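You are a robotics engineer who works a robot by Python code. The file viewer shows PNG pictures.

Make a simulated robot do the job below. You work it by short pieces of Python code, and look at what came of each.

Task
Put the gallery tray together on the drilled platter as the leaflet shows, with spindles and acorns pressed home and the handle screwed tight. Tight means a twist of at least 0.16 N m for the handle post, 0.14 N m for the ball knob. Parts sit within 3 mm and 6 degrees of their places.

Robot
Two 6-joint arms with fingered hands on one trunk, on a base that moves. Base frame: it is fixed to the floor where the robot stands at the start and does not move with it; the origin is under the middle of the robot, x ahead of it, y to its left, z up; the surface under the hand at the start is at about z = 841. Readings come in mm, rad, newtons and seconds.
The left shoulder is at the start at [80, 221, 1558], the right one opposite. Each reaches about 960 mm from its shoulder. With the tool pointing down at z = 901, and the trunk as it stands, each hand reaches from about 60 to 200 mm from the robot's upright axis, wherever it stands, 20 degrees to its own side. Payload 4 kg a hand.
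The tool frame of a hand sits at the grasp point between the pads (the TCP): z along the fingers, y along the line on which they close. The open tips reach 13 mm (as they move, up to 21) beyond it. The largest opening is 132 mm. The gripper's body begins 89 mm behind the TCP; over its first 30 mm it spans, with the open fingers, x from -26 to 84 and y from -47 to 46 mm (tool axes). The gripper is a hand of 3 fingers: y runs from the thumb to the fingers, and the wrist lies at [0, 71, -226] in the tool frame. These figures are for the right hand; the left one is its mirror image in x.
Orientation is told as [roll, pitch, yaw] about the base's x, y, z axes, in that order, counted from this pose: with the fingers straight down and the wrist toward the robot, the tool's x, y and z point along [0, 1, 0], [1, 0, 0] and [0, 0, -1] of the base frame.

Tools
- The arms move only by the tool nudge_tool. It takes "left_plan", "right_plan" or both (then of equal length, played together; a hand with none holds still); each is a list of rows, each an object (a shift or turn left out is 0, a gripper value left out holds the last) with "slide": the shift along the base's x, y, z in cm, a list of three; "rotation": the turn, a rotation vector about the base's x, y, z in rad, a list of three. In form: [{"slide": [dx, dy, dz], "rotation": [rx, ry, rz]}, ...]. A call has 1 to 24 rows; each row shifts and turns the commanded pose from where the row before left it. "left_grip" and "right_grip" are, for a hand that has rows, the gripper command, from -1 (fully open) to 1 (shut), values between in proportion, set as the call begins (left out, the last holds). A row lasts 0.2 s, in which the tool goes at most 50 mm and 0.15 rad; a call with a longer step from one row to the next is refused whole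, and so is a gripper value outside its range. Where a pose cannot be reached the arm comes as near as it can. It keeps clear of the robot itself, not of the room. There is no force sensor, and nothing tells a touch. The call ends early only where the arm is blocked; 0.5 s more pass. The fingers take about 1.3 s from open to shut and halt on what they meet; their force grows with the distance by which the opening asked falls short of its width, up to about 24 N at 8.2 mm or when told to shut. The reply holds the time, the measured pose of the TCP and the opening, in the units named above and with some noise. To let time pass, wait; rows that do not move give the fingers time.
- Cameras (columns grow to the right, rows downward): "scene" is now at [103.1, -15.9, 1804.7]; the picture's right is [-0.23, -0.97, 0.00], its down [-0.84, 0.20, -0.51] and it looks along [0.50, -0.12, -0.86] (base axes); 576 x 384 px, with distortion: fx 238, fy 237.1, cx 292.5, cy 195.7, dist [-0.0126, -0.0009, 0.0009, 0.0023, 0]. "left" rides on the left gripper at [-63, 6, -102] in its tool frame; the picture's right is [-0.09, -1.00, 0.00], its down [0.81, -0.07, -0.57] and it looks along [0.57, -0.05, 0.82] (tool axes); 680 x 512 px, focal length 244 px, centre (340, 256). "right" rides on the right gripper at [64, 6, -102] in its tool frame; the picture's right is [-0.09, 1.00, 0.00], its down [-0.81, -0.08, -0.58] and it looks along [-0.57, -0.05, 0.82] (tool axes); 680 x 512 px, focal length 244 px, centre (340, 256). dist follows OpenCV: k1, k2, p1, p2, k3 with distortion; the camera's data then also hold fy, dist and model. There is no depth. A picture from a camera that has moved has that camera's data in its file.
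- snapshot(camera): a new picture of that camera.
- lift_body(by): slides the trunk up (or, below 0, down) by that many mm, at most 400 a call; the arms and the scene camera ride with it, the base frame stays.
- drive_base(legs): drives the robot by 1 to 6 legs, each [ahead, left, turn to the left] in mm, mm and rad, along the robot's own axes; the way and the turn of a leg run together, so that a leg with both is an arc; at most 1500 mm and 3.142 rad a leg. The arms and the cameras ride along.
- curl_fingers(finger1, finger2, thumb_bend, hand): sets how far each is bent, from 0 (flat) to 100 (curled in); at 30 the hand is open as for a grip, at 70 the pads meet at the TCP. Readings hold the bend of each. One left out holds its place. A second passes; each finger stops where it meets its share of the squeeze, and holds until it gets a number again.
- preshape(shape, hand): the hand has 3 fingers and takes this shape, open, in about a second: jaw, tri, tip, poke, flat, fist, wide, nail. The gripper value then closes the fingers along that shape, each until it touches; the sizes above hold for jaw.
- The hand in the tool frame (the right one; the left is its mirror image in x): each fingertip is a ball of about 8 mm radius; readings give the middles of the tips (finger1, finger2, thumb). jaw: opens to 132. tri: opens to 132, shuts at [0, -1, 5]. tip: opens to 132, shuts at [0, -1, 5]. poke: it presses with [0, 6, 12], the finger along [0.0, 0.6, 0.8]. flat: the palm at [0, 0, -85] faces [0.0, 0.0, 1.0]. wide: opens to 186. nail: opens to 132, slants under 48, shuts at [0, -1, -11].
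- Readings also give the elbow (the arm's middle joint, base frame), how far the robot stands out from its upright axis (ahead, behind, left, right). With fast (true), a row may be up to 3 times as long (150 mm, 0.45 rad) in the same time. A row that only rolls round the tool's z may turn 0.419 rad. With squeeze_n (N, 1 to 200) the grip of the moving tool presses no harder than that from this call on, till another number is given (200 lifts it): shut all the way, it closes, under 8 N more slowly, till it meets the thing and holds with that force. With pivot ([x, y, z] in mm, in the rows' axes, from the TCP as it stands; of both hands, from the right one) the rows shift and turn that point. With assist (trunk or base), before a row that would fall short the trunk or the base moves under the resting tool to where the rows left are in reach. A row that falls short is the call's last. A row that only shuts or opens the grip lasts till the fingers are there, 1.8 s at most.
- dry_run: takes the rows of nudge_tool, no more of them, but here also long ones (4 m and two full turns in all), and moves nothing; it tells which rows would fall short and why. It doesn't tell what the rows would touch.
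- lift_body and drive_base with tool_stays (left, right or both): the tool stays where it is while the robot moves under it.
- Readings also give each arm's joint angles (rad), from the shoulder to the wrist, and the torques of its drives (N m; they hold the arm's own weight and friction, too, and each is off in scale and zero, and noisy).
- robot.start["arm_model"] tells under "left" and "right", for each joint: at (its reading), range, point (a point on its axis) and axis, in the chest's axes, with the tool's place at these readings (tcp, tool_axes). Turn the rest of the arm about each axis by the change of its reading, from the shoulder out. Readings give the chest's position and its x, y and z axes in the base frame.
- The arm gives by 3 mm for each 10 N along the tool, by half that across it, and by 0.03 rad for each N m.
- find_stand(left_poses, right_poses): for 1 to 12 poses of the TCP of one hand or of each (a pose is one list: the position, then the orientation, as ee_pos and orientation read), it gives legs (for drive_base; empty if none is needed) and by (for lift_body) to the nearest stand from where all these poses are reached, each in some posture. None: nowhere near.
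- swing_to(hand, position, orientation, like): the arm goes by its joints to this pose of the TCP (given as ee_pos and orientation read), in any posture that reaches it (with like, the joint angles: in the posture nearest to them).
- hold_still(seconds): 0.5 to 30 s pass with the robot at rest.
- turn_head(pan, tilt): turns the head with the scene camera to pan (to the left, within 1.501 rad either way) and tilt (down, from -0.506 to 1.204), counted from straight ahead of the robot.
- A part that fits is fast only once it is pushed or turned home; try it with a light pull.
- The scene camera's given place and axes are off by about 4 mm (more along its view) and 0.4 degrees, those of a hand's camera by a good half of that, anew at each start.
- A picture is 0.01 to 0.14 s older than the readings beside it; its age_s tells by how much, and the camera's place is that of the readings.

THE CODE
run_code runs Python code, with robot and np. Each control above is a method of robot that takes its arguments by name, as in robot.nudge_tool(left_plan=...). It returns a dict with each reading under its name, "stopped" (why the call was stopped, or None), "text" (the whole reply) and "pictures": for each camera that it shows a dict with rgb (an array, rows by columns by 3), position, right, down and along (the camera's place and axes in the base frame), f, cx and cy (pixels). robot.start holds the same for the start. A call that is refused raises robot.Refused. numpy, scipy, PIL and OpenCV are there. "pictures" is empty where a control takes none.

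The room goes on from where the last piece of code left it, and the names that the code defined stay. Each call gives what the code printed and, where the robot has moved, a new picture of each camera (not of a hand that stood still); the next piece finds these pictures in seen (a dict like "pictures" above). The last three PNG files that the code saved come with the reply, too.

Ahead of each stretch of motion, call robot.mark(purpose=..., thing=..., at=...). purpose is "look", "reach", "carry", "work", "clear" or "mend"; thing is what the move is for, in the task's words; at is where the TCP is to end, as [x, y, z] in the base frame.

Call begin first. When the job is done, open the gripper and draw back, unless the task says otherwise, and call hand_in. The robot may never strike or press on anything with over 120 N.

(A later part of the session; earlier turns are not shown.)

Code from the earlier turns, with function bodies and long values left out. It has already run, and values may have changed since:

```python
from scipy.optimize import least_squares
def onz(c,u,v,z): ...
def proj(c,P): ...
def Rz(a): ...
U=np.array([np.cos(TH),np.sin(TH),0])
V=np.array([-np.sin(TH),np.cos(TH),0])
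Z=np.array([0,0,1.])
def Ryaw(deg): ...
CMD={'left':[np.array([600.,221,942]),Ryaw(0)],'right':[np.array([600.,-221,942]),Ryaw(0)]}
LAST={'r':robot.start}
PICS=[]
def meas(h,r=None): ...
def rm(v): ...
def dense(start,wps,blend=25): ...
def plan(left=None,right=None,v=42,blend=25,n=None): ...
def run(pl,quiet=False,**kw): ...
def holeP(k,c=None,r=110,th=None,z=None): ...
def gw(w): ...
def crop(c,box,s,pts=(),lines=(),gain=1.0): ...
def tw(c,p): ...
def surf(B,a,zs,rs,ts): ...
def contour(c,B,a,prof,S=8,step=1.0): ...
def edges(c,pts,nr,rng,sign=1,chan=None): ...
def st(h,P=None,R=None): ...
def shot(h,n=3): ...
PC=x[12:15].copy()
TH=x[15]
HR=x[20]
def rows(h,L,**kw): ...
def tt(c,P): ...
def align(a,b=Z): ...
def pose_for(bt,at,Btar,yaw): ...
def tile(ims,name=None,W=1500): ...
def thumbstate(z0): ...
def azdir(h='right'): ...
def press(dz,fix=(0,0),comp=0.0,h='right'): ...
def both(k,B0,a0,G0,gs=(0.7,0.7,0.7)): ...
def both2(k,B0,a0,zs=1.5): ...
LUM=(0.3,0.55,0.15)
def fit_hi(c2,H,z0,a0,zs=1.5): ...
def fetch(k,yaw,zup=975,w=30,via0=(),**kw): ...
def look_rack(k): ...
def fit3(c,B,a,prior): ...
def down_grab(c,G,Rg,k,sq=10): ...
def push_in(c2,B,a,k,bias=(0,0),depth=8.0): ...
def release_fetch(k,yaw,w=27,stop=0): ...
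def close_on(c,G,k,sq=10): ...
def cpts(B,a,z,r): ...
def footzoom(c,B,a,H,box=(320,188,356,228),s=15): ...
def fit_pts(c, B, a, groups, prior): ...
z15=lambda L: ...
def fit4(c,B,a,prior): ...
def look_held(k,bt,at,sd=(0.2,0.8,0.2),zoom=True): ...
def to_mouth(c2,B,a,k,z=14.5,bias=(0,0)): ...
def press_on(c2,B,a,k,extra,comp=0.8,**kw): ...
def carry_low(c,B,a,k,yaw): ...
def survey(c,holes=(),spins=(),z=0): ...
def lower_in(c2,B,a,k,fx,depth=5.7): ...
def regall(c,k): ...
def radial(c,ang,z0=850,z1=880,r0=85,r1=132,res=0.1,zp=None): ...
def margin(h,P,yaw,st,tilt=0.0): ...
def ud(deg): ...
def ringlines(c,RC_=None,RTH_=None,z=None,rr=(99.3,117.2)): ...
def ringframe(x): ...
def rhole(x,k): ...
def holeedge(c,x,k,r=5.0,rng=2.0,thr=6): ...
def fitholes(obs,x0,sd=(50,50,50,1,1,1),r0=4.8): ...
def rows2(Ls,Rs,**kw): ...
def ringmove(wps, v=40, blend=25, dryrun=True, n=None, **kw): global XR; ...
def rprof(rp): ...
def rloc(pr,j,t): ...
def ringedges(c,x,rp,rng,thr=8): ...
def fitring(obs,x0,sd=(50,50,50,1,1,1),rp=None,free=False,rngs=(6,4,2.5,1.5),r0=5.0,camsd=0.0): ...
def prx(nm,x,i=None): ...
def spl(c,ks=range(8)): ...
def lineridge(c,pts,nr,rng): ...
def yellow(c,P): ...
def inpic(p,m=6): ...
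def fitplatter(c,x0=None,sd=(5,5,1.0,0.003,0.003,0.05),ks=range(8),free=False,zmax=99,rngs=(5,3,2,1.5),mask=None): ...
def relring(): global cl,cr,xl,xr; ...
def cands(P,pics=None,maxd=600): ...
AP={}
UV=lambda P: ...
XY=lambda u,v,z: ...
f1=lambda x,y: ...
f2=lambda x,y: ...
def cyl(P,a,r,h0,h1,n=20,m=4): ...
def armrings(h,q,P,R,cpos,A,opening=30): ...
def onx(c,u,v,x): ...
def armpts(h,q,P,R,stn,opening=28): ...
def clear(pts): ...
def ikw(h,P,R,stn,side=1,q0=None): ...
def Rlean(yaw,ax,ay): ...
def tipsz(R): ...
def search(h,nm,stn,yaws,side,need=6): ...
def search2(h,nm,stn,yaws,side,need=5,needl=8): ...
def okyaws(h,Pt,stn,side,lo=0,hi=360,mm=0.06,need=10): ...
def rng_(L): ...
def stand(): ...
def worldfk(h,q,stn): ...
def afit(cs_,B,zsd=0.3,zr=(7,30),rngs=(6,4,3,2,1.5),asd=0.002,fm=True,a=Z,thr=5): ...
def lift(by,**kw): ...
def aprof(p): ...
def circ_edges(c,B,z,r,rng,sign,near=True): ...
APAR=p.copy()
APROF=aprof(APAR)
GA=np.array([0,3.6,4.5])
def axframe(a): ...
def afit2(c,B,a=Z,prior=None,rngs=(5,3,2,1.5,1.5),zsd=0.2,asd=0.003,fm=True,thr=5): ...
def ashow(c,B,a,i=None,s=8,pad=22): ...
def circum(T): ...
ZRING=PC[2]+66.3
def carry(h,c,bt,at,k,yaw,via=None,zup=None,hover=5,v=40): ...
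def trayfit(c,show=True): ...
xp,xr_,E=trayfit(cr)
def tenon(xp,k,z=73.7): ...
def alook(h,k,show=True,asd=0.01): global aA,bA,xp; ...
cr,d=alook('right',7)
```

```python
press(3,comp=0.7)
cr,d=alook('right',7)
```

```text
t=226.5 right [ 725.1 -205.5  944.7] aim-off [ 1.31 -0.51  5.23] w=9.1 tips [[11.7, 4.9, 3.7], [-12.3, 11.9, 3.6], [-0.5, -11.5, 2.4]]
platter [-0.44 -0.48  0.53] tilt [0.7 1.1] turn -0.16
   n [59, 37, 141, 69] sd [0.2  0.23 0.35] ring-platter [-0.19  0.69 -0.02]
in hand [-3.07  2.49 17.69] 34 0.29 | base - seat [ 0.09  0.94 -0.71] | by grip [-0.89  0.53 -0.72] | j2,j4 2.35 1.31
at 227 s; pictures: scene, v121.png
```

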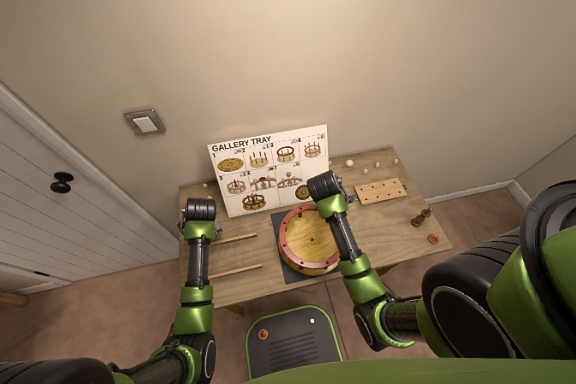

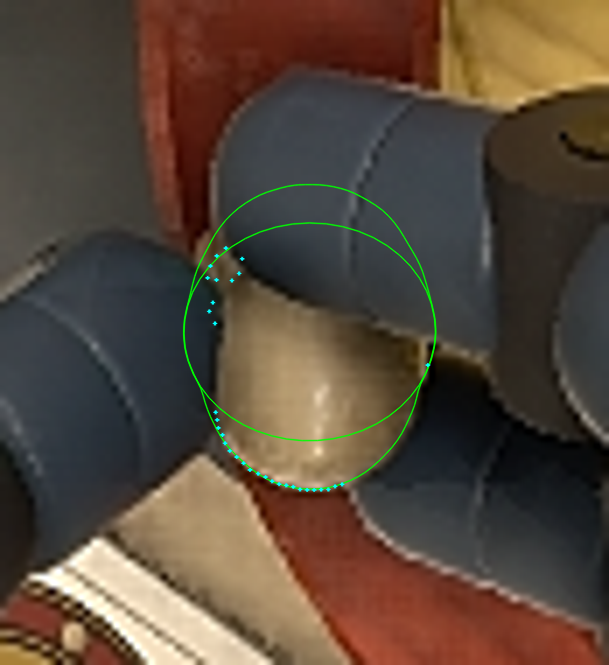

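```python
def nuth(c,xp,k):
    # height of the acorn over its seat, taking it to stand on the tenon's axis
    S=tenon(xp,k,66.3);b,a,i=afit2(c,S,prior=lambda b,a:np.r_[(b-S)[:2]/0.05,a[:2]/0.005,(b-S)[2]/5],rngs=(3,2,1.5),thr=4);return b[2]-S[2],i['n']
press(3,comp=0.7)
cr,d=alook('right',7)
for c in PICS[-5:]:
    x_,_=fitplatter(c,zmax=54);print(round(c['rd']['time'],1),nuth(c,x_,7),c['tp'][2]-x_[2])
```

```text
t=227.3 right [ 725.5 -205.4  943.5] aim-off [ 2.4  -0.28  7.03] w=9.6 tips [[12.0, 5.2, 2.7], [-12.3, 11.9, 3.6], [-0.5, -11.5, 2.4]]
platter [-0.23 -0.17  0.44] tilt [1. 1.] turn -0.2
   n [56, 37, 140, 65] sd [0.2  0.23 0.35] ring-platter [-0.33  0.74 -0.05]
in hand [-3.8   2.69 17.7 ] 36 0.34 | base - seat [ 0.14  1.7  -1.57] | by grip [-1.03  0.56 -1.57] | j2,j4 -0.03 0.51
224.4 (np.float64(2.4631748086218295), 32) 87.40142117246148
225.2 (np.float64(-0.3221554508477311), 30) 84.59989463205613
225.8 (np.float64(0.16017703185934806), 35) 83.66753286266294
226.5 (np.float64(0.2404993997143947), 35) 83.14212808658556
227.3 (np.float64(-0.24629118092980207), 27) 82.28379325579056
at 227 s; pictures: scene, v122.png
```

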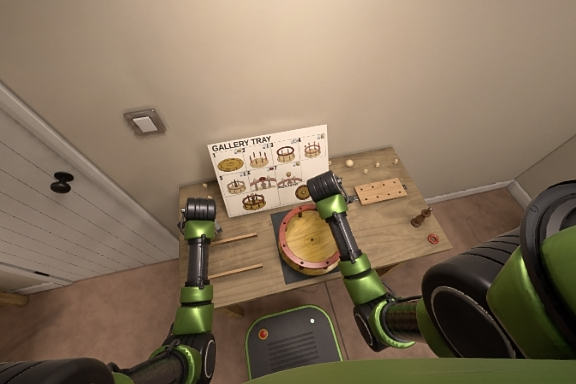

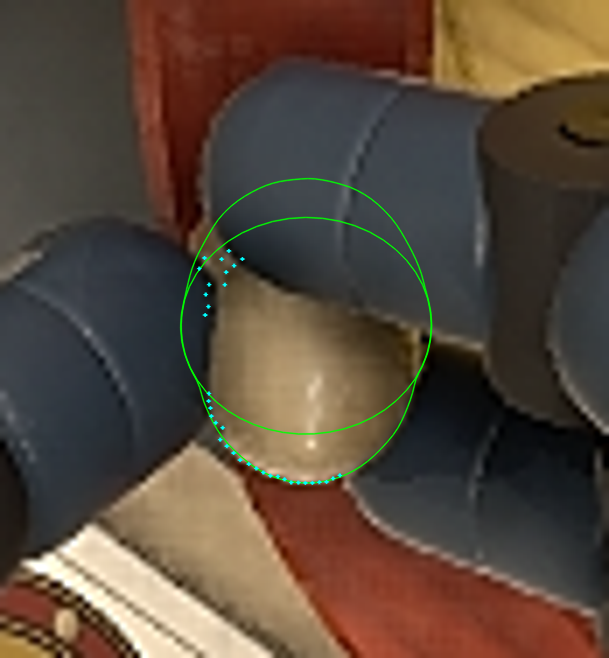

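```python
rows('right',[tuple(azdir('right')*0.93+[0,0,4.3])]*3);st('right')
cr,d=alook('right',7);print(nuth(cr,xp,7),cr['tp'][2]-xp[2])
```

```text
t=228.4 right [ 726.7 -206.8  946.8] aim-off [ 0.86 -2.2  -2.57] w=7.1 tips [[11.4, 5.0, 4.0], [-12.2, 13.5, 4.7], [0.1, -11.0, 3.3]]
platter [-0.48 -0.97  0.54] tilt [0.7 1.5] turn -0.08
   n [57, 38, 135, 77] sd [0.2  0.23 0.35] ring-platter [-0.36  0.56 -0.05]
in hand [-1.65  3.58 17.69] 31 0.4 | base - seat [-0.69 -0.75  1.36] | by grip [-0.02 -0.46  1.35] | j2,j4 10.53 6.66
(np.float64(-0.1253527438658466), 30) 85.1542810326788
at 228 s; pictures: scene, v123.png
```

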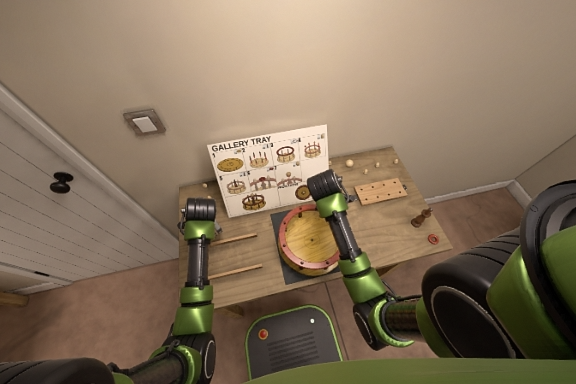

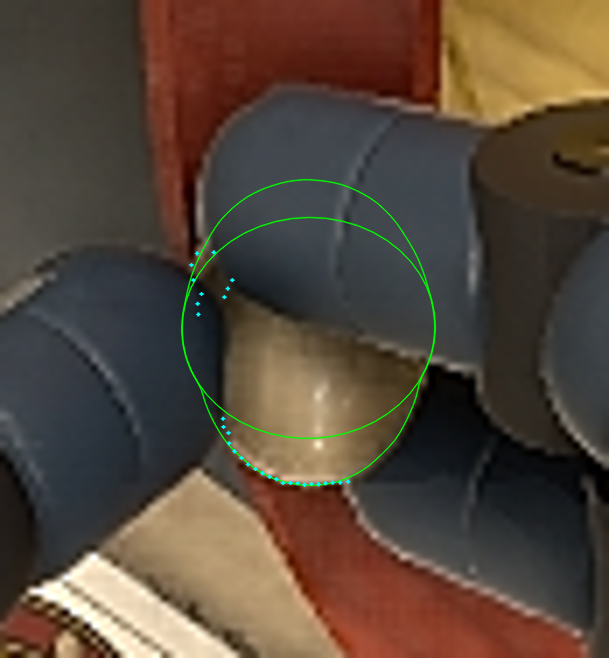

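```python
rows('right',[(0,0,2.0)]);st('right')
cr,d=alook('right',7);print(nuth(cr,xp,7),cr['tp'][2]-xp[2])
```

```text
t=229.0 right [ 725.6 -205.9  947.6] aim-off [-0.24 -1.3  -3.77] w=6.4 tips [[12.3, 3.8, 4.2], [-11.4, 11.6, 5.0], [0.1, -11.0, 3.3]]
platter [-0.94  0.05  0.51] tilt [0.9 1.8] turn -0.02
   n [58, 39, 138, 81] sd [0.2  0.22 0.34] ring-platter [-0.26  0.4  -0.06]
in hand [-0.84  2.99 17.68] 24 0.35 | base - seat [-1.13 -1.78  2.33] | by grip [-0.58 -0.5   2.32] | j2,j4 10.36 7.58
(np.float64(-0.6264504753089568), 25) 86.089986799445
at 229 s; pictures: scene, v124.png
```

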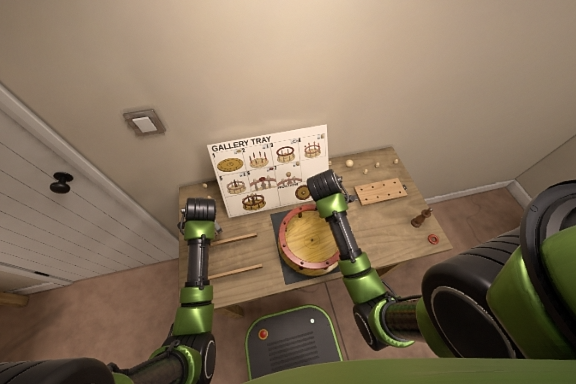

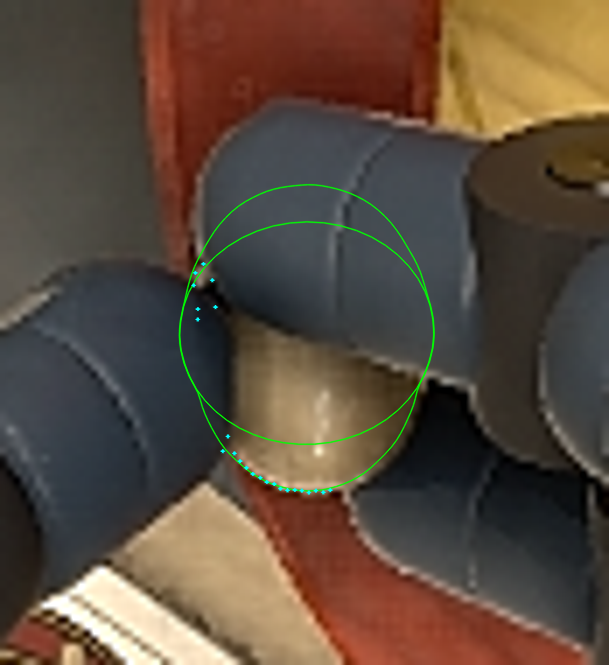

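```python
ADONE=[7]
def pathcheck(h,wps,opening=34,stn=None,start=None,verbose=False,blend=25):
    stn=stand() if stn is None else stn;P0=list(meas(h)) if start is None else start
    P,Rs=dense(P0,wps,blend);q=np.array(LAST['r'][h+'_joint angles']);out=[]
    for j in np.unique(np.linspace(0,len(P)-1,30).astype(int)):
        m,q=ikw(h,P[j],Rs[j],stn,q0=q);pts=armpts(h,q,P[j],Rs[j],stn,opening);w,l=clear(pts)
        rr=np.linalg.norm((pts-PC)[:,:2],axis=1);near=(rr<126)&(rr>90);tz=pts[near,2].min()-(PC[2]+66.3) if near.any() else 999
        out.append((m,w,l,tz))
        if verbose: print(UV(P[j]).round(0),np.round(out[-1],2))
    o=np.array(out);print('margin %.2f wall %.0f leaflet %.0f over ring %.0f'%tuple(o.min(0)),'| at end',o[-1].round(1));return o
for c in PICS[-8::3]:
    b,a,i=afit2(c,AP['R5']);print(UV(b),i['n'],round(i['rms'],2))
R5=Rlean(125,-10,-14);AP['R5']=XY(923.5,-453.8,841)
G5=AP['R5']+[0,0,14.5]-R5@GA;H5=G5-28*R5[:,2]
P0,R0=meas('right')
W=[(P0+[0,0,48],R0),(XY(760,-480,992),Ryaw(140)),(G5-105*R5[:,2]-15*U-10*V,R5),(H5,R5)]
pathcheck('right',W+[(G5,R5)],verbose=True)
```

```text
[ 922.5  -453.83  841.15] 94 0.16
[ 921.86 -453.83  841.14] 94 0.14
[ 922.44 -454.24  841.15] 94 0.16
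[ 674. -339.  948.] [  0.56 236.69  97.6   10.66]
[ 674. -339.  963.] [  0.52 236.69 105.1   25.66]
[ 674. -340.  978.] [  0.48 236.32 112.42  38.27]
[ 677. -344.  989.] [  0.46 233.61 115.43  48.98]
[ 682. -353.  994.] [  0.45 228.79 113.96  54.58]
[ 690. -366.  995.] [  0.45 221.54 107.98  55.32]
[ 698. -379.  995.] [  0.47 213.75 101.22  57.57]
[ 707. -393.  994.] [  0.48 205.97  96.4   75.84]
[ 715. -407.  994.] [  0.49 198.21  93.22 146.49]
[ 723. -420.  994.] [  0.5  190.46  91.16 142.98]
[ 732. -434.  993.] [  0.5  182.73  91.81 144.09]
[ 740. -448.  993.] [  0.49 175.02  91.79 145.41]
[ 749. -461.  992.] [  0.49 167.27  88.37 145.47]
[ 759. -472.  991.] [  0.49 157.71  84.85 139.64]
[ 771. -479.  989.] [  0.52 146.58  78.65 142.12]
[ 784. -483.  986.] [  0.55 134.69  70.57 144.74]
[ 800. -484.  982.] [  0.59 121.03  61.19 144.65]
[ 815. -486.  979.] [  0.61 107.48  52.37 140.38]
[ 831. -488.  975.] [  0.64  94.05  45.06 145.12]
[ 846. -490.  971.] [  0.66  80.73  41.38 150.37]
[ 862. -491.  967.] [  0.69  67.52  41.5  156.23]
[ 877. -493.  963.] [  0.72  54.87  42.97 162.41]
[ 889. -492.  956.] [  0.75  45.23  45.41 166.82]
[ 898. -489.  945.] [  0.8   36.51  47.73 170.08]
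[ 904. -484.  932.] [  0.84  30.7   49.11 164.9 ]
[ 909. -478.  918.] [  0.86  25.59  50.35 166.43]
[ 914. -472.  904.] [  0.78  20.53  44.33 168.35]
[ 918. -467.  889.] [  0.7   16.14  32.77 170.21]
[ 922. -462.  874.] [  0.61  12.35  21.94 173.48]
[ 924. -458.  859.] [  0.5    9.9   12.36 171.32]
margin 0.45 wall 10 leaflet 12 over ring 11 | at end [  0.5   9.9  12.4 171.3]
at 229 s; pictures: none, as the robot has not moved
```

```python
robot.mark(purpose='clear',thing='acorn',at=[float(x) for x in P0+[0,0,48]])
rows('right',[(0,0,0)],right_grip=gw(33));st('right')
c_open=shot('right');x_,_=fitplatter(c_open,zmax=54);S=tenon(x_,7,66.3)
b,a,i=afit2(c_open,S,asd=0.2,zsd=0.01);print('open: off seat',b-S,a,i['n'],nuth(c_open,x_,7));im1=ashow(c_open,b,a,i,7,25)
AP['L1']=np.array([770.3,220.3,841]);RL=Ryaw(215);GL=AP['L1']+[0,0,13]-RL@GA
offL=CMD['left'][0]-meas('left')[0];offR=CMD['right'][0]-meas('right')[0];offR[2]=1.0
pl=plan(left=[(GL+[0,0,30]+offL,RL)],right=[(p_+offR,r_) for p_,r_ in W],v=40)
t=robot.dry_run(**pl)['text'];print(t[:40])
if 'every row' in t:
    robot.mark(purpose='reach',thing='acorn',at=[float(x) for x in G5])
    run(pl);cr=shot('right');cl=shot('left')
    b,a,i=afit2(cr,AP['R5']);print('R5',b,UV(b),i['n'],i['rms'],'in tool',tt(cr,b+[0,0,14.5]));im2=ashow(cr,b,a,i,7,25);AP['R5']=np.r_[b[:2],841]
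    b,a,i=afit2(cl,AP['L1']);print('L1',b,i['n'],i['rms'],'in tool',tt(cl,b+[0,0,13]));im3=ashow(cl,b,a,i,7,25);AP['L1']=np.r_[b[:2],841]
    tile([im1,im2,im3])
```

```text
t=230.5 right [ 725.3 -205.9  949.9] aim-off [-0.54 -1.3  -1.47] w=33.2 tips [[11.3, 23.8, 3.9], [-12.1, 23.9, 4.7], [0.2, -26.8, 3.3]]
open: off seat [-0.98 -0.04  0.  ] [0.02 0.02 1.  ] 101 (np.float64(-0.33104303598690876), 99)
every row is in reach
left fingertips at
t=233.5 left pos [773.3 222.1 888.2] err [ 1.47  1.63 -0.5 ] rot err(mrad) [-0.99  6.63  2.72] w 35.5 stopped: None
t=233.5 right pos [ 992.1 -283.8  884.3] err [ 0.01 -2.19 -2.63] rot err(mrad) [-0.43  4.35 -0.48] w 33.2 stopped: None
R5 [ 993.21 -271.97  841.  ] [ 923.86 -454.88  841.  ] 104 0.1590986324481284 in tool [-0.7   3.46 30.41]
L1 [771.36 221.34 841.01] 72 0.18212180755193308 in tool [-1.39  1.96 35.11]
at 233 s; pictures: scene, right, left, v125.png
```

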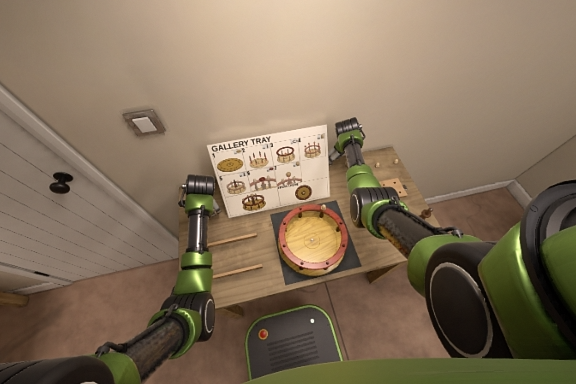

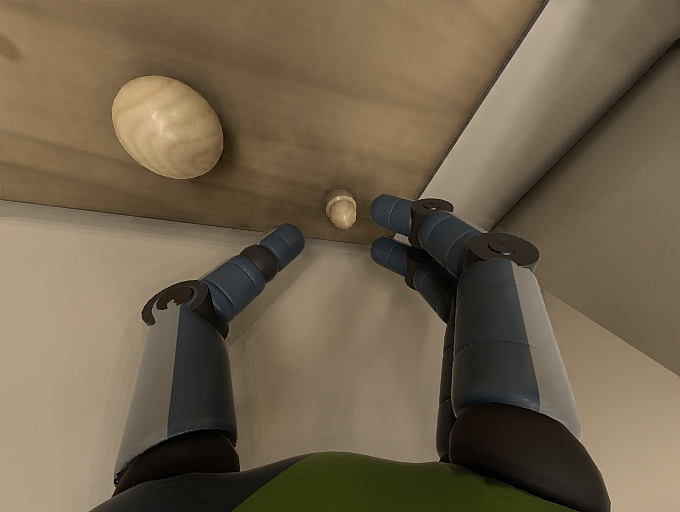

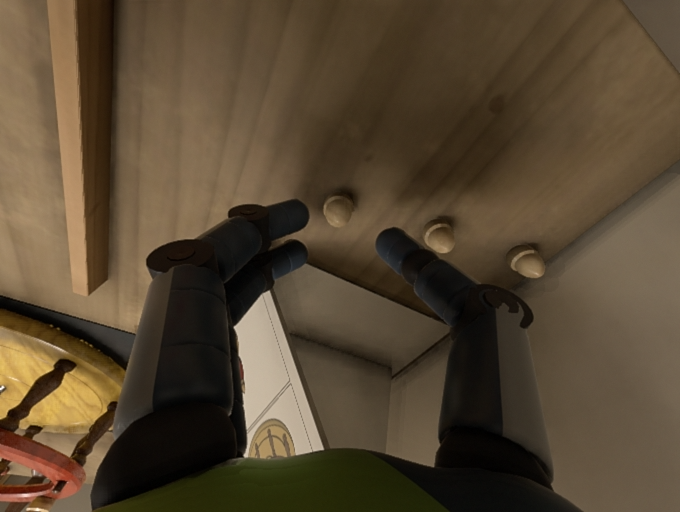

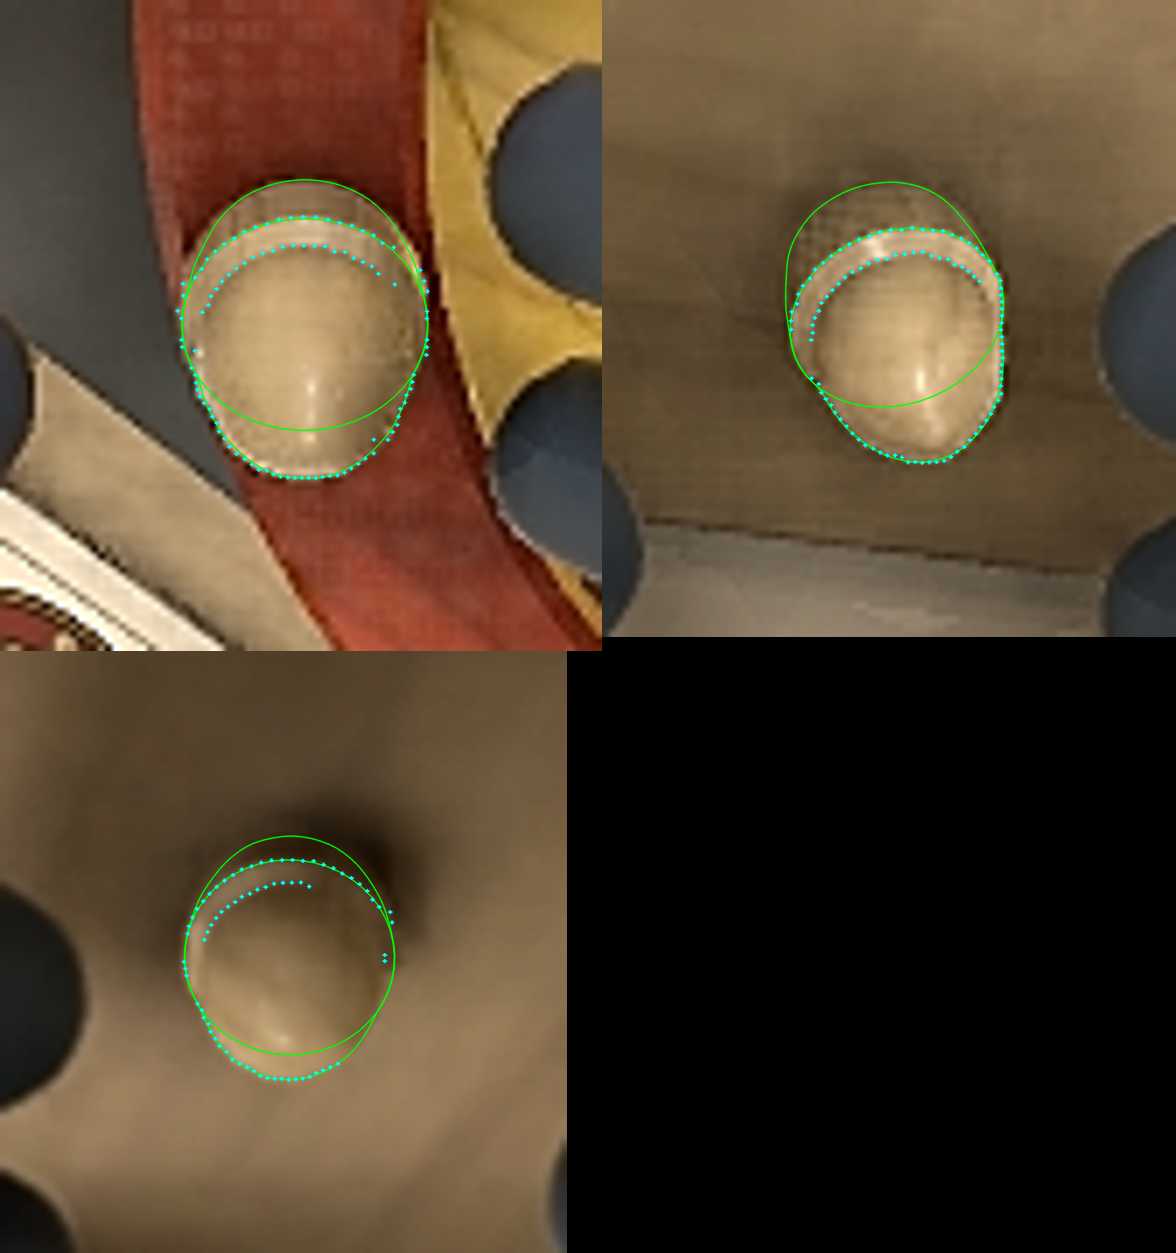

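```python
print('table back edge',[UV(onz(cr,u,v,841)).round(1) for u,v in ((5,202),(200,223),(350,241))],'leaflet foot',UV(onz(cr,421,196,841)).round(1),UV(onz(cr,548,2,841)).round(1))
def gof2(L=None,Rr=None,v=42,dryrun=True,**kw):
    W={}
    for h,a in (('left',L),('right',Rr)):
        if a is None: continue
        c,wp=a;dp=CMD[h][0]-c['tp'];dR=CMD[h][1]@c['tR'].T;W[h]=[(np.array(p)+dp,dR@r) for p,r in wp]
    pl=plan(**W,v=v)
    if dryrun:
        t=robot.dry_run(**{k:r[:24] for k,r in pl.items()})['text']
        if 'every row' not in t: raise RuntimeError(t)
    return run(pl,True,**kw)
G5=AP['R5']+[0,0,14.5]-R5@(GA+[-0.4,0,0]);GL=AP['L1']+[0,0,13]-RL@GA
pathcheck('right',[(G5,R5)])
gof2((cl,[(GL+[0,0,14],RL),(GL,RL)]),(cr,[(G5-12*R5[:,2],R5),(G5,R5)]),v=14)
cr=shot('right');cl=shot('left');st('left');st('right')
bR,a,i=afit2(cr,AP['R5']);print('R5',bR,i['n'],i['rms'],'in tool',tt(cr,bR+[0,0,14.5]));im2=ashow(cr,bR,a,i,6,35)
bL,a,i=afit2(cl,AP['L1']);print('L1',bL,i['n'],i['rms'],'in tool',tt(cl,bL+[0,0,13]));im3=ashow(cl,bL,a,i,6,35)
tile([im2,im3])
```

```text
table back edge [array([ 958.6, -613.7,  841. ]), array([ 956.7, -532.2,  841. ]), array([ 956.2, -433.7,  841. ])] leaflet foot [ 908.8 -399.9  841. ] [ 812.9 -400.2  841. ]
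margin 0.49 wall 10 leaflet 13 over ring 174 | at end [  0.5   9.9  13.2 179.8]
t=235.2 left [772.4 224.8 857.9] aim-off [ 0.21  2.31 -0.2 ] w=35.5 tips [[-12.4, 25.0, 4.5], [11.5, 25.0, 4.7], [-0.4, -25.7, 4.1]]
t=235.2 right [ 994.8 -276.1  860.5] aim-off [-0.04 -1.76 -1.71] w=33.2 tips [[11.3, 23.8, 3.9], [-12.1, 23.9, 4.7], [0.2, -26.8, 3.3]]
R5 [ 992.9  -272.28  840.97] 108 0.22757200571735478 in tool [0.46 4.08 5.23]
L1 [770.84 221.46 841.  ] 76 0.18170917647772497 in tool [-0.37  3.6   4.82]
at 235 s; pictures: scene, right, left, v126.png
```

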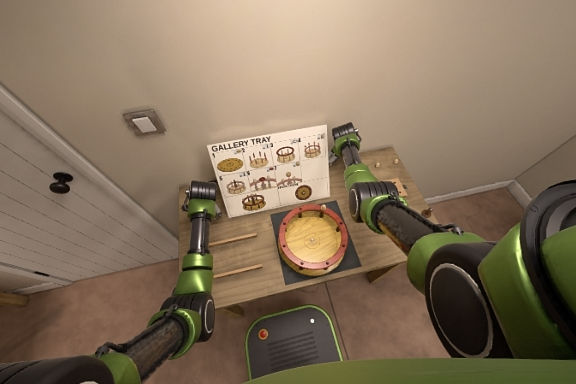

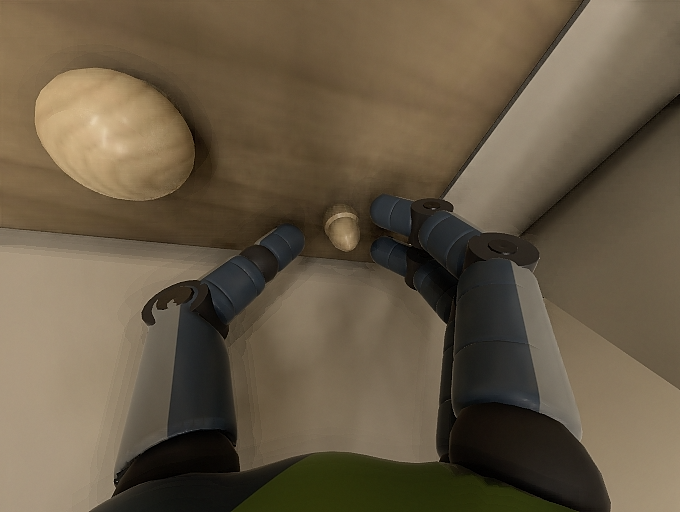

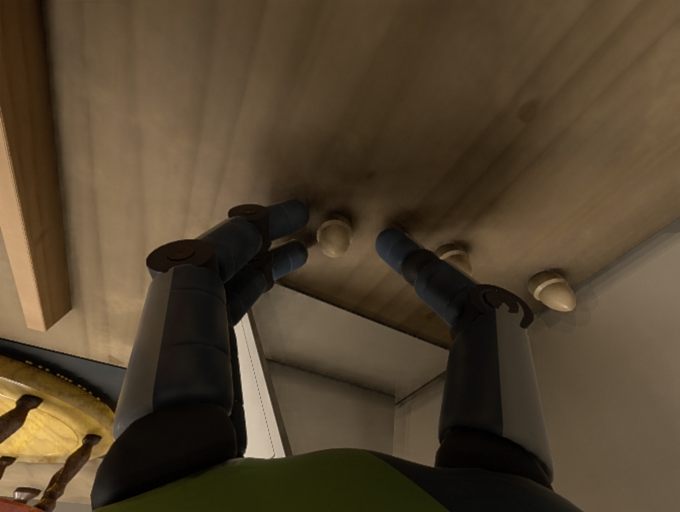

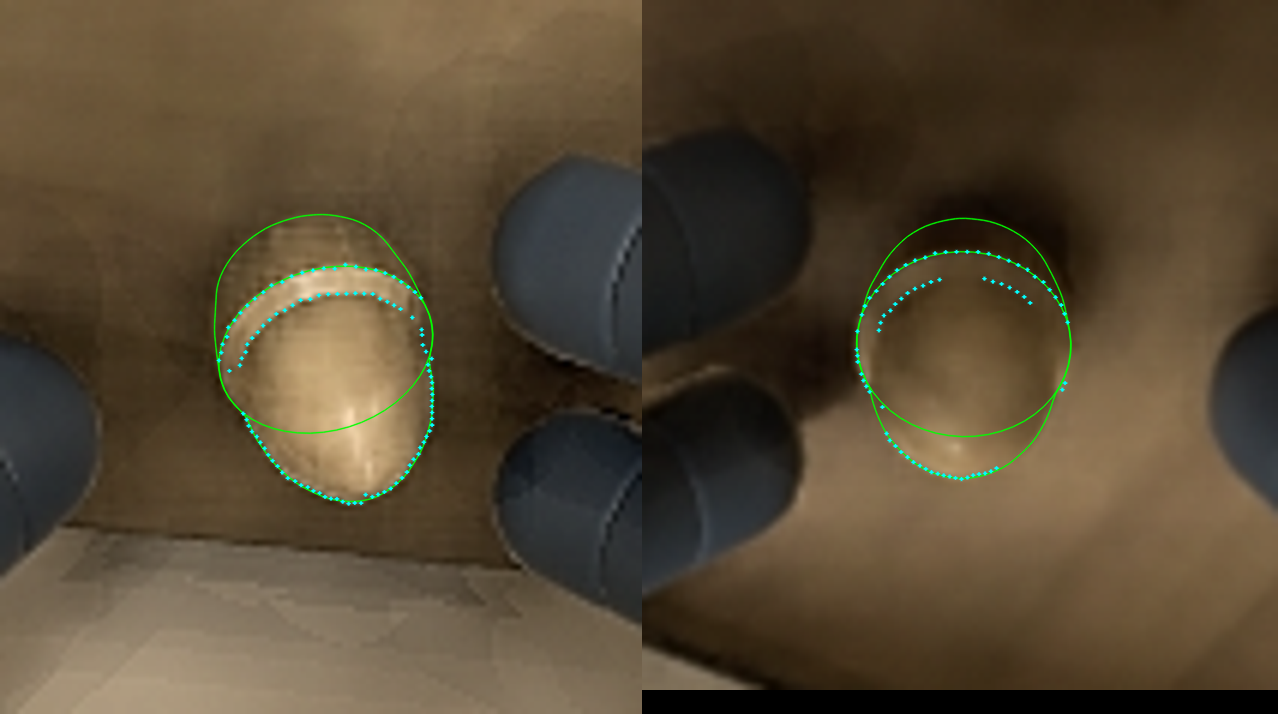

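```python
rows2([(0,0,-0.9)],[(0,0,-1.6)])
preL=shot('left');preR=shot('right')
bR,a,i=afit2(preR,bR);print('R5 in tool',tt(preR,bR+[0,0,14.5]));bL,a,i=afit2(preL,bL);print('L1 in tool',tt(preL,bL+[0,0,13]))
rows2([(0,0,0)],[(0,0,0)],left_grip=1,right_grip=1,squeeze_n=6);st('left');st('right')
cr=shot('right');cl=shot('left');ims=[]
for c,b0 in ((cr,bR),(cl,bL)):
    b,a,i=afit2(c,b0,asd=0.1,zsd=0.3,rngs=(4,3,2,1.5),thr=3);print(c['h'],'moved',b-b0,'axis',a,i['n'],round(i['rms'],2),'in tool',tt(c,b+13*a),circum(c['rd'][c['h']+'_fingertips']))
    ims.append(ashow(c,b,a,i,8,22))
tile(ims)
```

```text
R5 in tool [-0.27  4.16  5.42]
L1 in tool [-0.72  3.44  3.31]
t=238.1 left [773.9 223.3 857.6] aim-off [1.71 0.81 0.4 ] w=9.0 tips [[-12.2, 12.6, 5.3], [11.8, 8.4, 5.5], [0.1, -12.7, 3.5]]
t=238.1 right [ 995.  -276.2  859. ] aim-off [ 0.16 -1.86 -1.61] w=8.5 tips [[11.9, 12.9, 4.0], [-12.7, 8.1, 4.9], [0.0, -11.9, 3.1]]
right moved [-1.6  -2.15 -0.02] axis [0.02 0.01 1.  ] 65 0.28 in tool [2.23 3.34 5.08] [ 1.03  3.16 14.59]
left moved [ 0.15  0.18 -0.05] axis [ 0.02 -0.03  1.  ] 35 0.43 in tool [-0.56  3.28  3.68] [-1.62  2.4  14.7 ]
at 238 s; pictures: scene, right, left, v127.png
```

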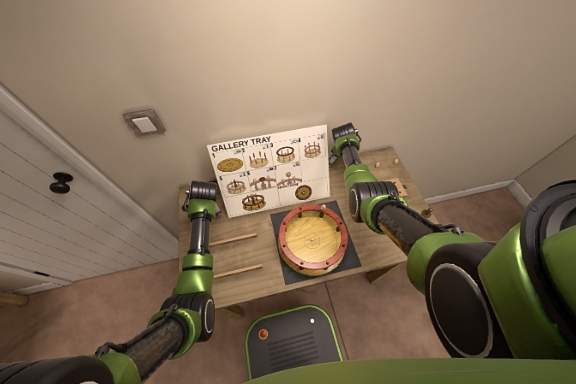

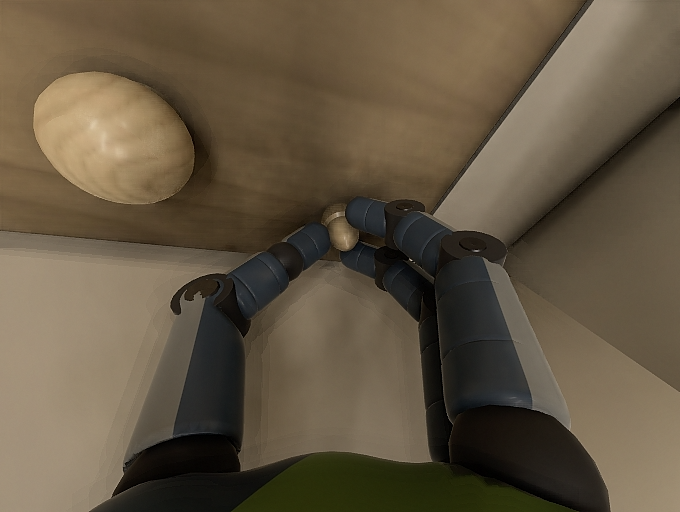

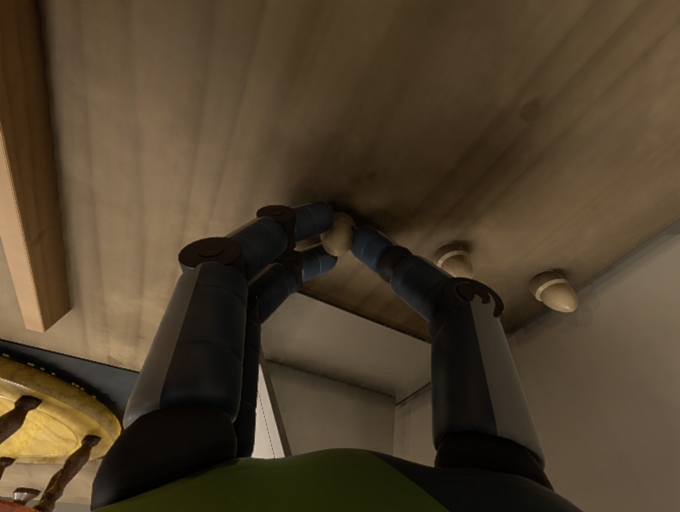

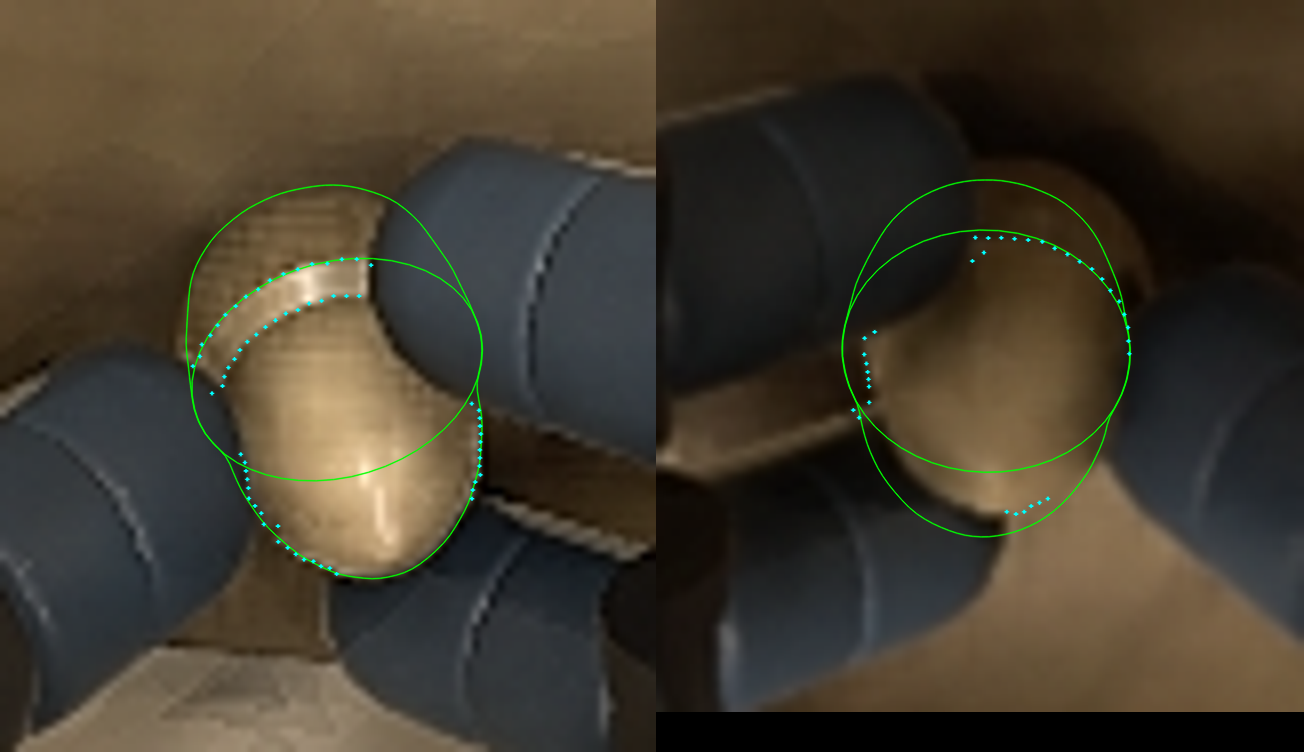

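```python
def bright(c,g=0.55):
    e=dict(c);e['rgb']=(255*(c['rgb']/255.)**g*1.25).clip(0,255).round().astype(np.uint8);return e
HELD={}
b,a,i=afit2(cr,bR,asd=0.03,zsd=0.3,rngs=(4,3,2,1.5),thr=3);HELD['right']=(tt(cr,b),cr['tR'].T@a);print(HELD['right'],a)
cl=shot('left',10);cb=bright(cl)
b0=tw(cl,[-1.7,2.6,16.6]);b0[2]=841
b,a,i=afit2(cb,b0,asd=0.1,zsd=0.3,rngs=(2.5,2,1.5),thr=3);print('moved',b-bL,'axis',a,i['n'],round(i['rms'],2),'in tool',tt(cl,b+13*a))
tile([ashow(cb,b,a,i,9,18),crop(cb,(300,195,375,270),9),crop(bright(preL),(300,195,375,270),9)])
```

```text
(array([ 5.39,  1.21, 17.51]), array([-0.25,  0.16, -0.96])) [ 0.01 -0.    1.  ]
moved [ 4.1  -0.08 -0.07] axis [-0.26 -0.03  0.97] 38 0.41 in tool [-0.22  3.08  4.13]
at 238 s; pictures: v128.png
```

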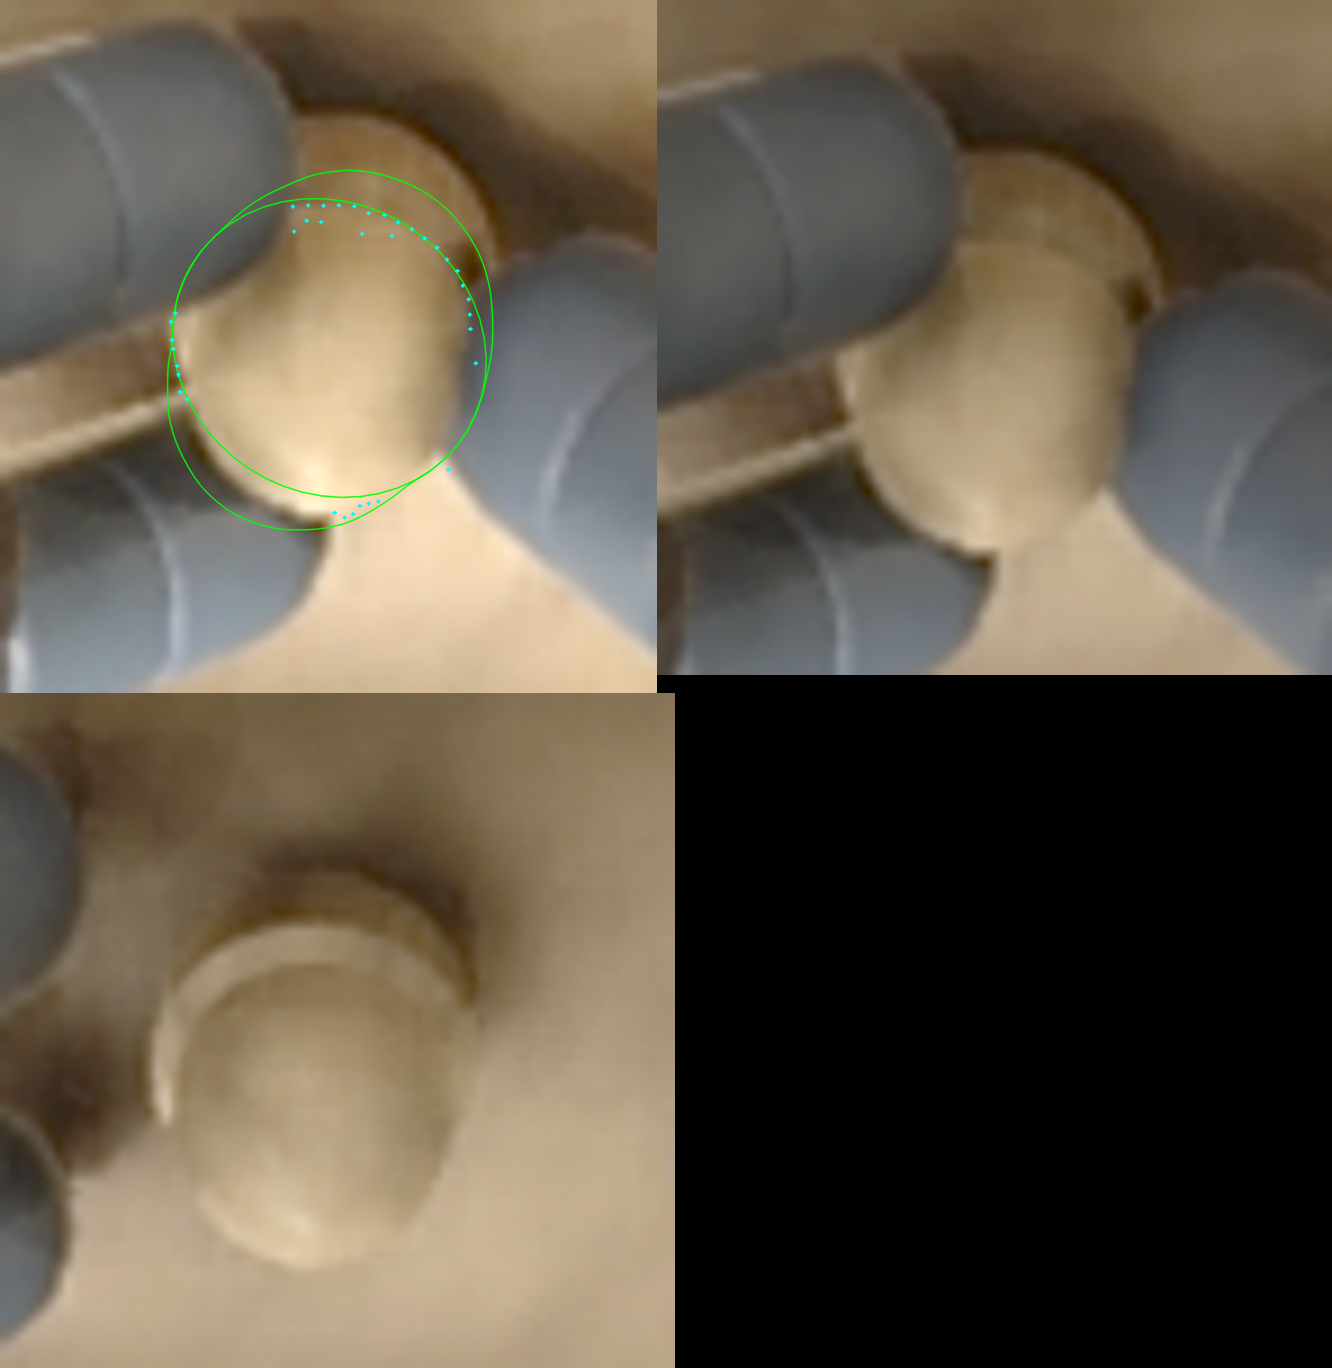

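```python
def fmask(c,pts,r=(6.6,6.6,7.2),grow=0.0,ss=(0,5,10,16,22)):
    m=np.zeros(len(pts),bool);rd=c['rd'];h=c['h']
    for i,t in enumerate(rd[h+'_fingertips']):
        if i==1: continue     # the far finger lies behind the part
        t=np.array(t);sg=1 if i<2 else -1
        for s in ss:
            P=tw(c,t+s*np.array([0,0.7*sg,-0.71]));D=(P-c['position'])@c['along']
            m|=np.linalg.norm(pts-proj(c,P)[0],axis=1)<(r[i]+0.9+grow)*c['f']/D
    return m
def afit3(c,B,a=Z,prior=None,rngs=(4,3,2,1.5),zsd=0.2,asd=0.003,thr=4,rims=True,fm=True):
    c=bright(c) if c['rgb'][200:270,300:380].mean()<75 else c
    B=np.array(B,float);a=np.array(a,float);B0=B.copy();a0=a.copy()
    if prior is None: prior=lambda b,aa:np.r_[(b[2]-B0[2])/zsd,(aa-a0)/asd]
    for rng in rngs:
        Q=axframe(a);pts,nr,zs,rs,ts=contour(c,B,a,APROF);s,g=edges(c,pts,nr,rng,-1,LUM);ok=(g>thr)
        if fm: ok&=~fmask(c,pts)
        loc=[(surf(B,a,zs,rs,ts)[ok]-B)@Q];E=[(pts+s[:,None]*nr)[ok]];N=[nr[ok]];Wt=[g[ok]]
        dloc=Q.T@(c['position']-B);az=np.arctan2(dloc[1],dloc[0]);t=az+np.linspace(-1.25,1.25,27);u=np.c_[np.cos(t),np.sin(t),0*t]
        for z,r,sg in (((APAR[2],APAR[1],-1),(APAR[3],APAR[4],1)) if rims else ()):
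            l=r*u+[0,0,z];pts=proj(c,B+l@Q.T);tg=np.gradient(pts,axis=0);nr=np.c_[tg[:,1],-tg[:,0]];nr/=np.linalg.norm(nr,axis=1)[:,None]
            nr*=np.sign(((proj(c,B+(l+u)@Q.T)-pts)*nr).sum(1))[:,None]
            s,g=edges(c,pts,nr,min(rng,2),sg,LUM);ok=g>thr+2
            if fm: ok&=~fmask(c,pts)
            loc.append(l[ok]);E.append((pts+s[:,None]*nr)[ok]);N.append(nr[ok]);Wt.append(g[ok])
        loc=np.vstack(loc);E=np.vstack(E);N=np.vstack(N);Wt=np.clip(np.concatenate(Wt)/14,0.3,1)
        def pose(x): R_=rm([x[3]/15,x[4]/15,0]);return B+x[:3],R_@a,R_@Q
        def f(x):
            b,aa,Q2=pose(x);e=(((proj(c,b+loc@Q2.T)-E)*N).sum(1)+x[5])/(0.6 if rng<=2 else 1.5)
            return np.r_[Wt*np.sign(e)*np.sqrt(np.log1p(2*e*e)/2),x[5]/0.1,prior(b,aa)]
        so=least_squares(f,np.zeros(6));B,a,_=pose(so.x)
    return B,a,dict(n=len(E),rms=float(np.sqrt(np.mean(so.fun[:len(E)]**2))*0.6),E=[E],c=c)
ims=[]
for asd in (0.01,0.1):
    b,a,i=afit3(cl,b0,asd=asd,rims=False);print('moved',b-bL,'axis',a,i['n'],round(i['rms'],2),'in tool',tt(cl,b+13*a));ims.append(ashow(i['c'],b,a,i,8,12))
    if asd==0.01: HELD['left']=(tt(cl,b),cl['tR'].T@a)
b,a,i=afit3(cr,tw(cr,HELD['right'][0]),asd=0.05);print(tt(cr,b),a);ims.append(ashow(i['c'],b,a,i,8,12))
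tile(ims)
sn=stand()
for k in (0,6,5):
    out=[]
    for yaw in range(90,200,10):
        P,R=pose_for(*HELD['right'],holeP(k,PC,HR,TH,ZRING),0);R=Rz(np.radians(yaw-125))@align(cr['tR']@HELD['right'][1])@cr['tR'];P=holeP(k,PC,HR,TH,ZRING)-R@HELD['right'][0]
        m,q=ikw('right',P,R,sn,1);out.append((yaw,round(m,2),round(clear(armpts('right',q,P,R,sn))[1])))
    print(k,[(a,float(b),c) for a,b,c in out])
```

```text
moved [0.31 2.24 0.14] axis [-0.   -0.02  1.  ] 69 0.32 in tool [-2.54  2.1   3.47]
moved [0.91 2.82 0.05] axis [-0.06 -0.08  0.99] 73 0.23 in tool [-2.43  2.38  3.64]
[ 4.71  0.87 17.6 ] [-0.04 -0.01  1.  ]
0 [(90, 0.07, 89), (100, 0.17, 91), (110, 0.27, 92), (120, 0.37, 89), (130, 0.46, 85), (140, 0.53, 80), (150, 0.59, 76), (160, 0.62, 72), (170, 0.43, 70), (180, 0.24, 68), (190, 0.05, 66)]
6 [(90, 0.25, 166), (100, 0.35, 169), (110, 0.37, 170), (120, 0.37, 166), (130, 0.37, 162), (140, 0.38, 158), (150, 0.39, 153), (160, 0.23, 149), (170, 0.04, 147), (180, -0.12, 146), (190, -0.29, 143)]
5 [(90, 0.23, 237), (100, 0.22, 240), (110, 0.21, 242), (120, 0.21, 238), (130, 0.21, 233), (140, 0.21, 228), (150, 0.22, 223), (160, 0.22, 219), (170, 0.02, 217), (180, -0.16, 215), (190, -0.33, 213)]
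at 238 s; pictures: v129.png
```

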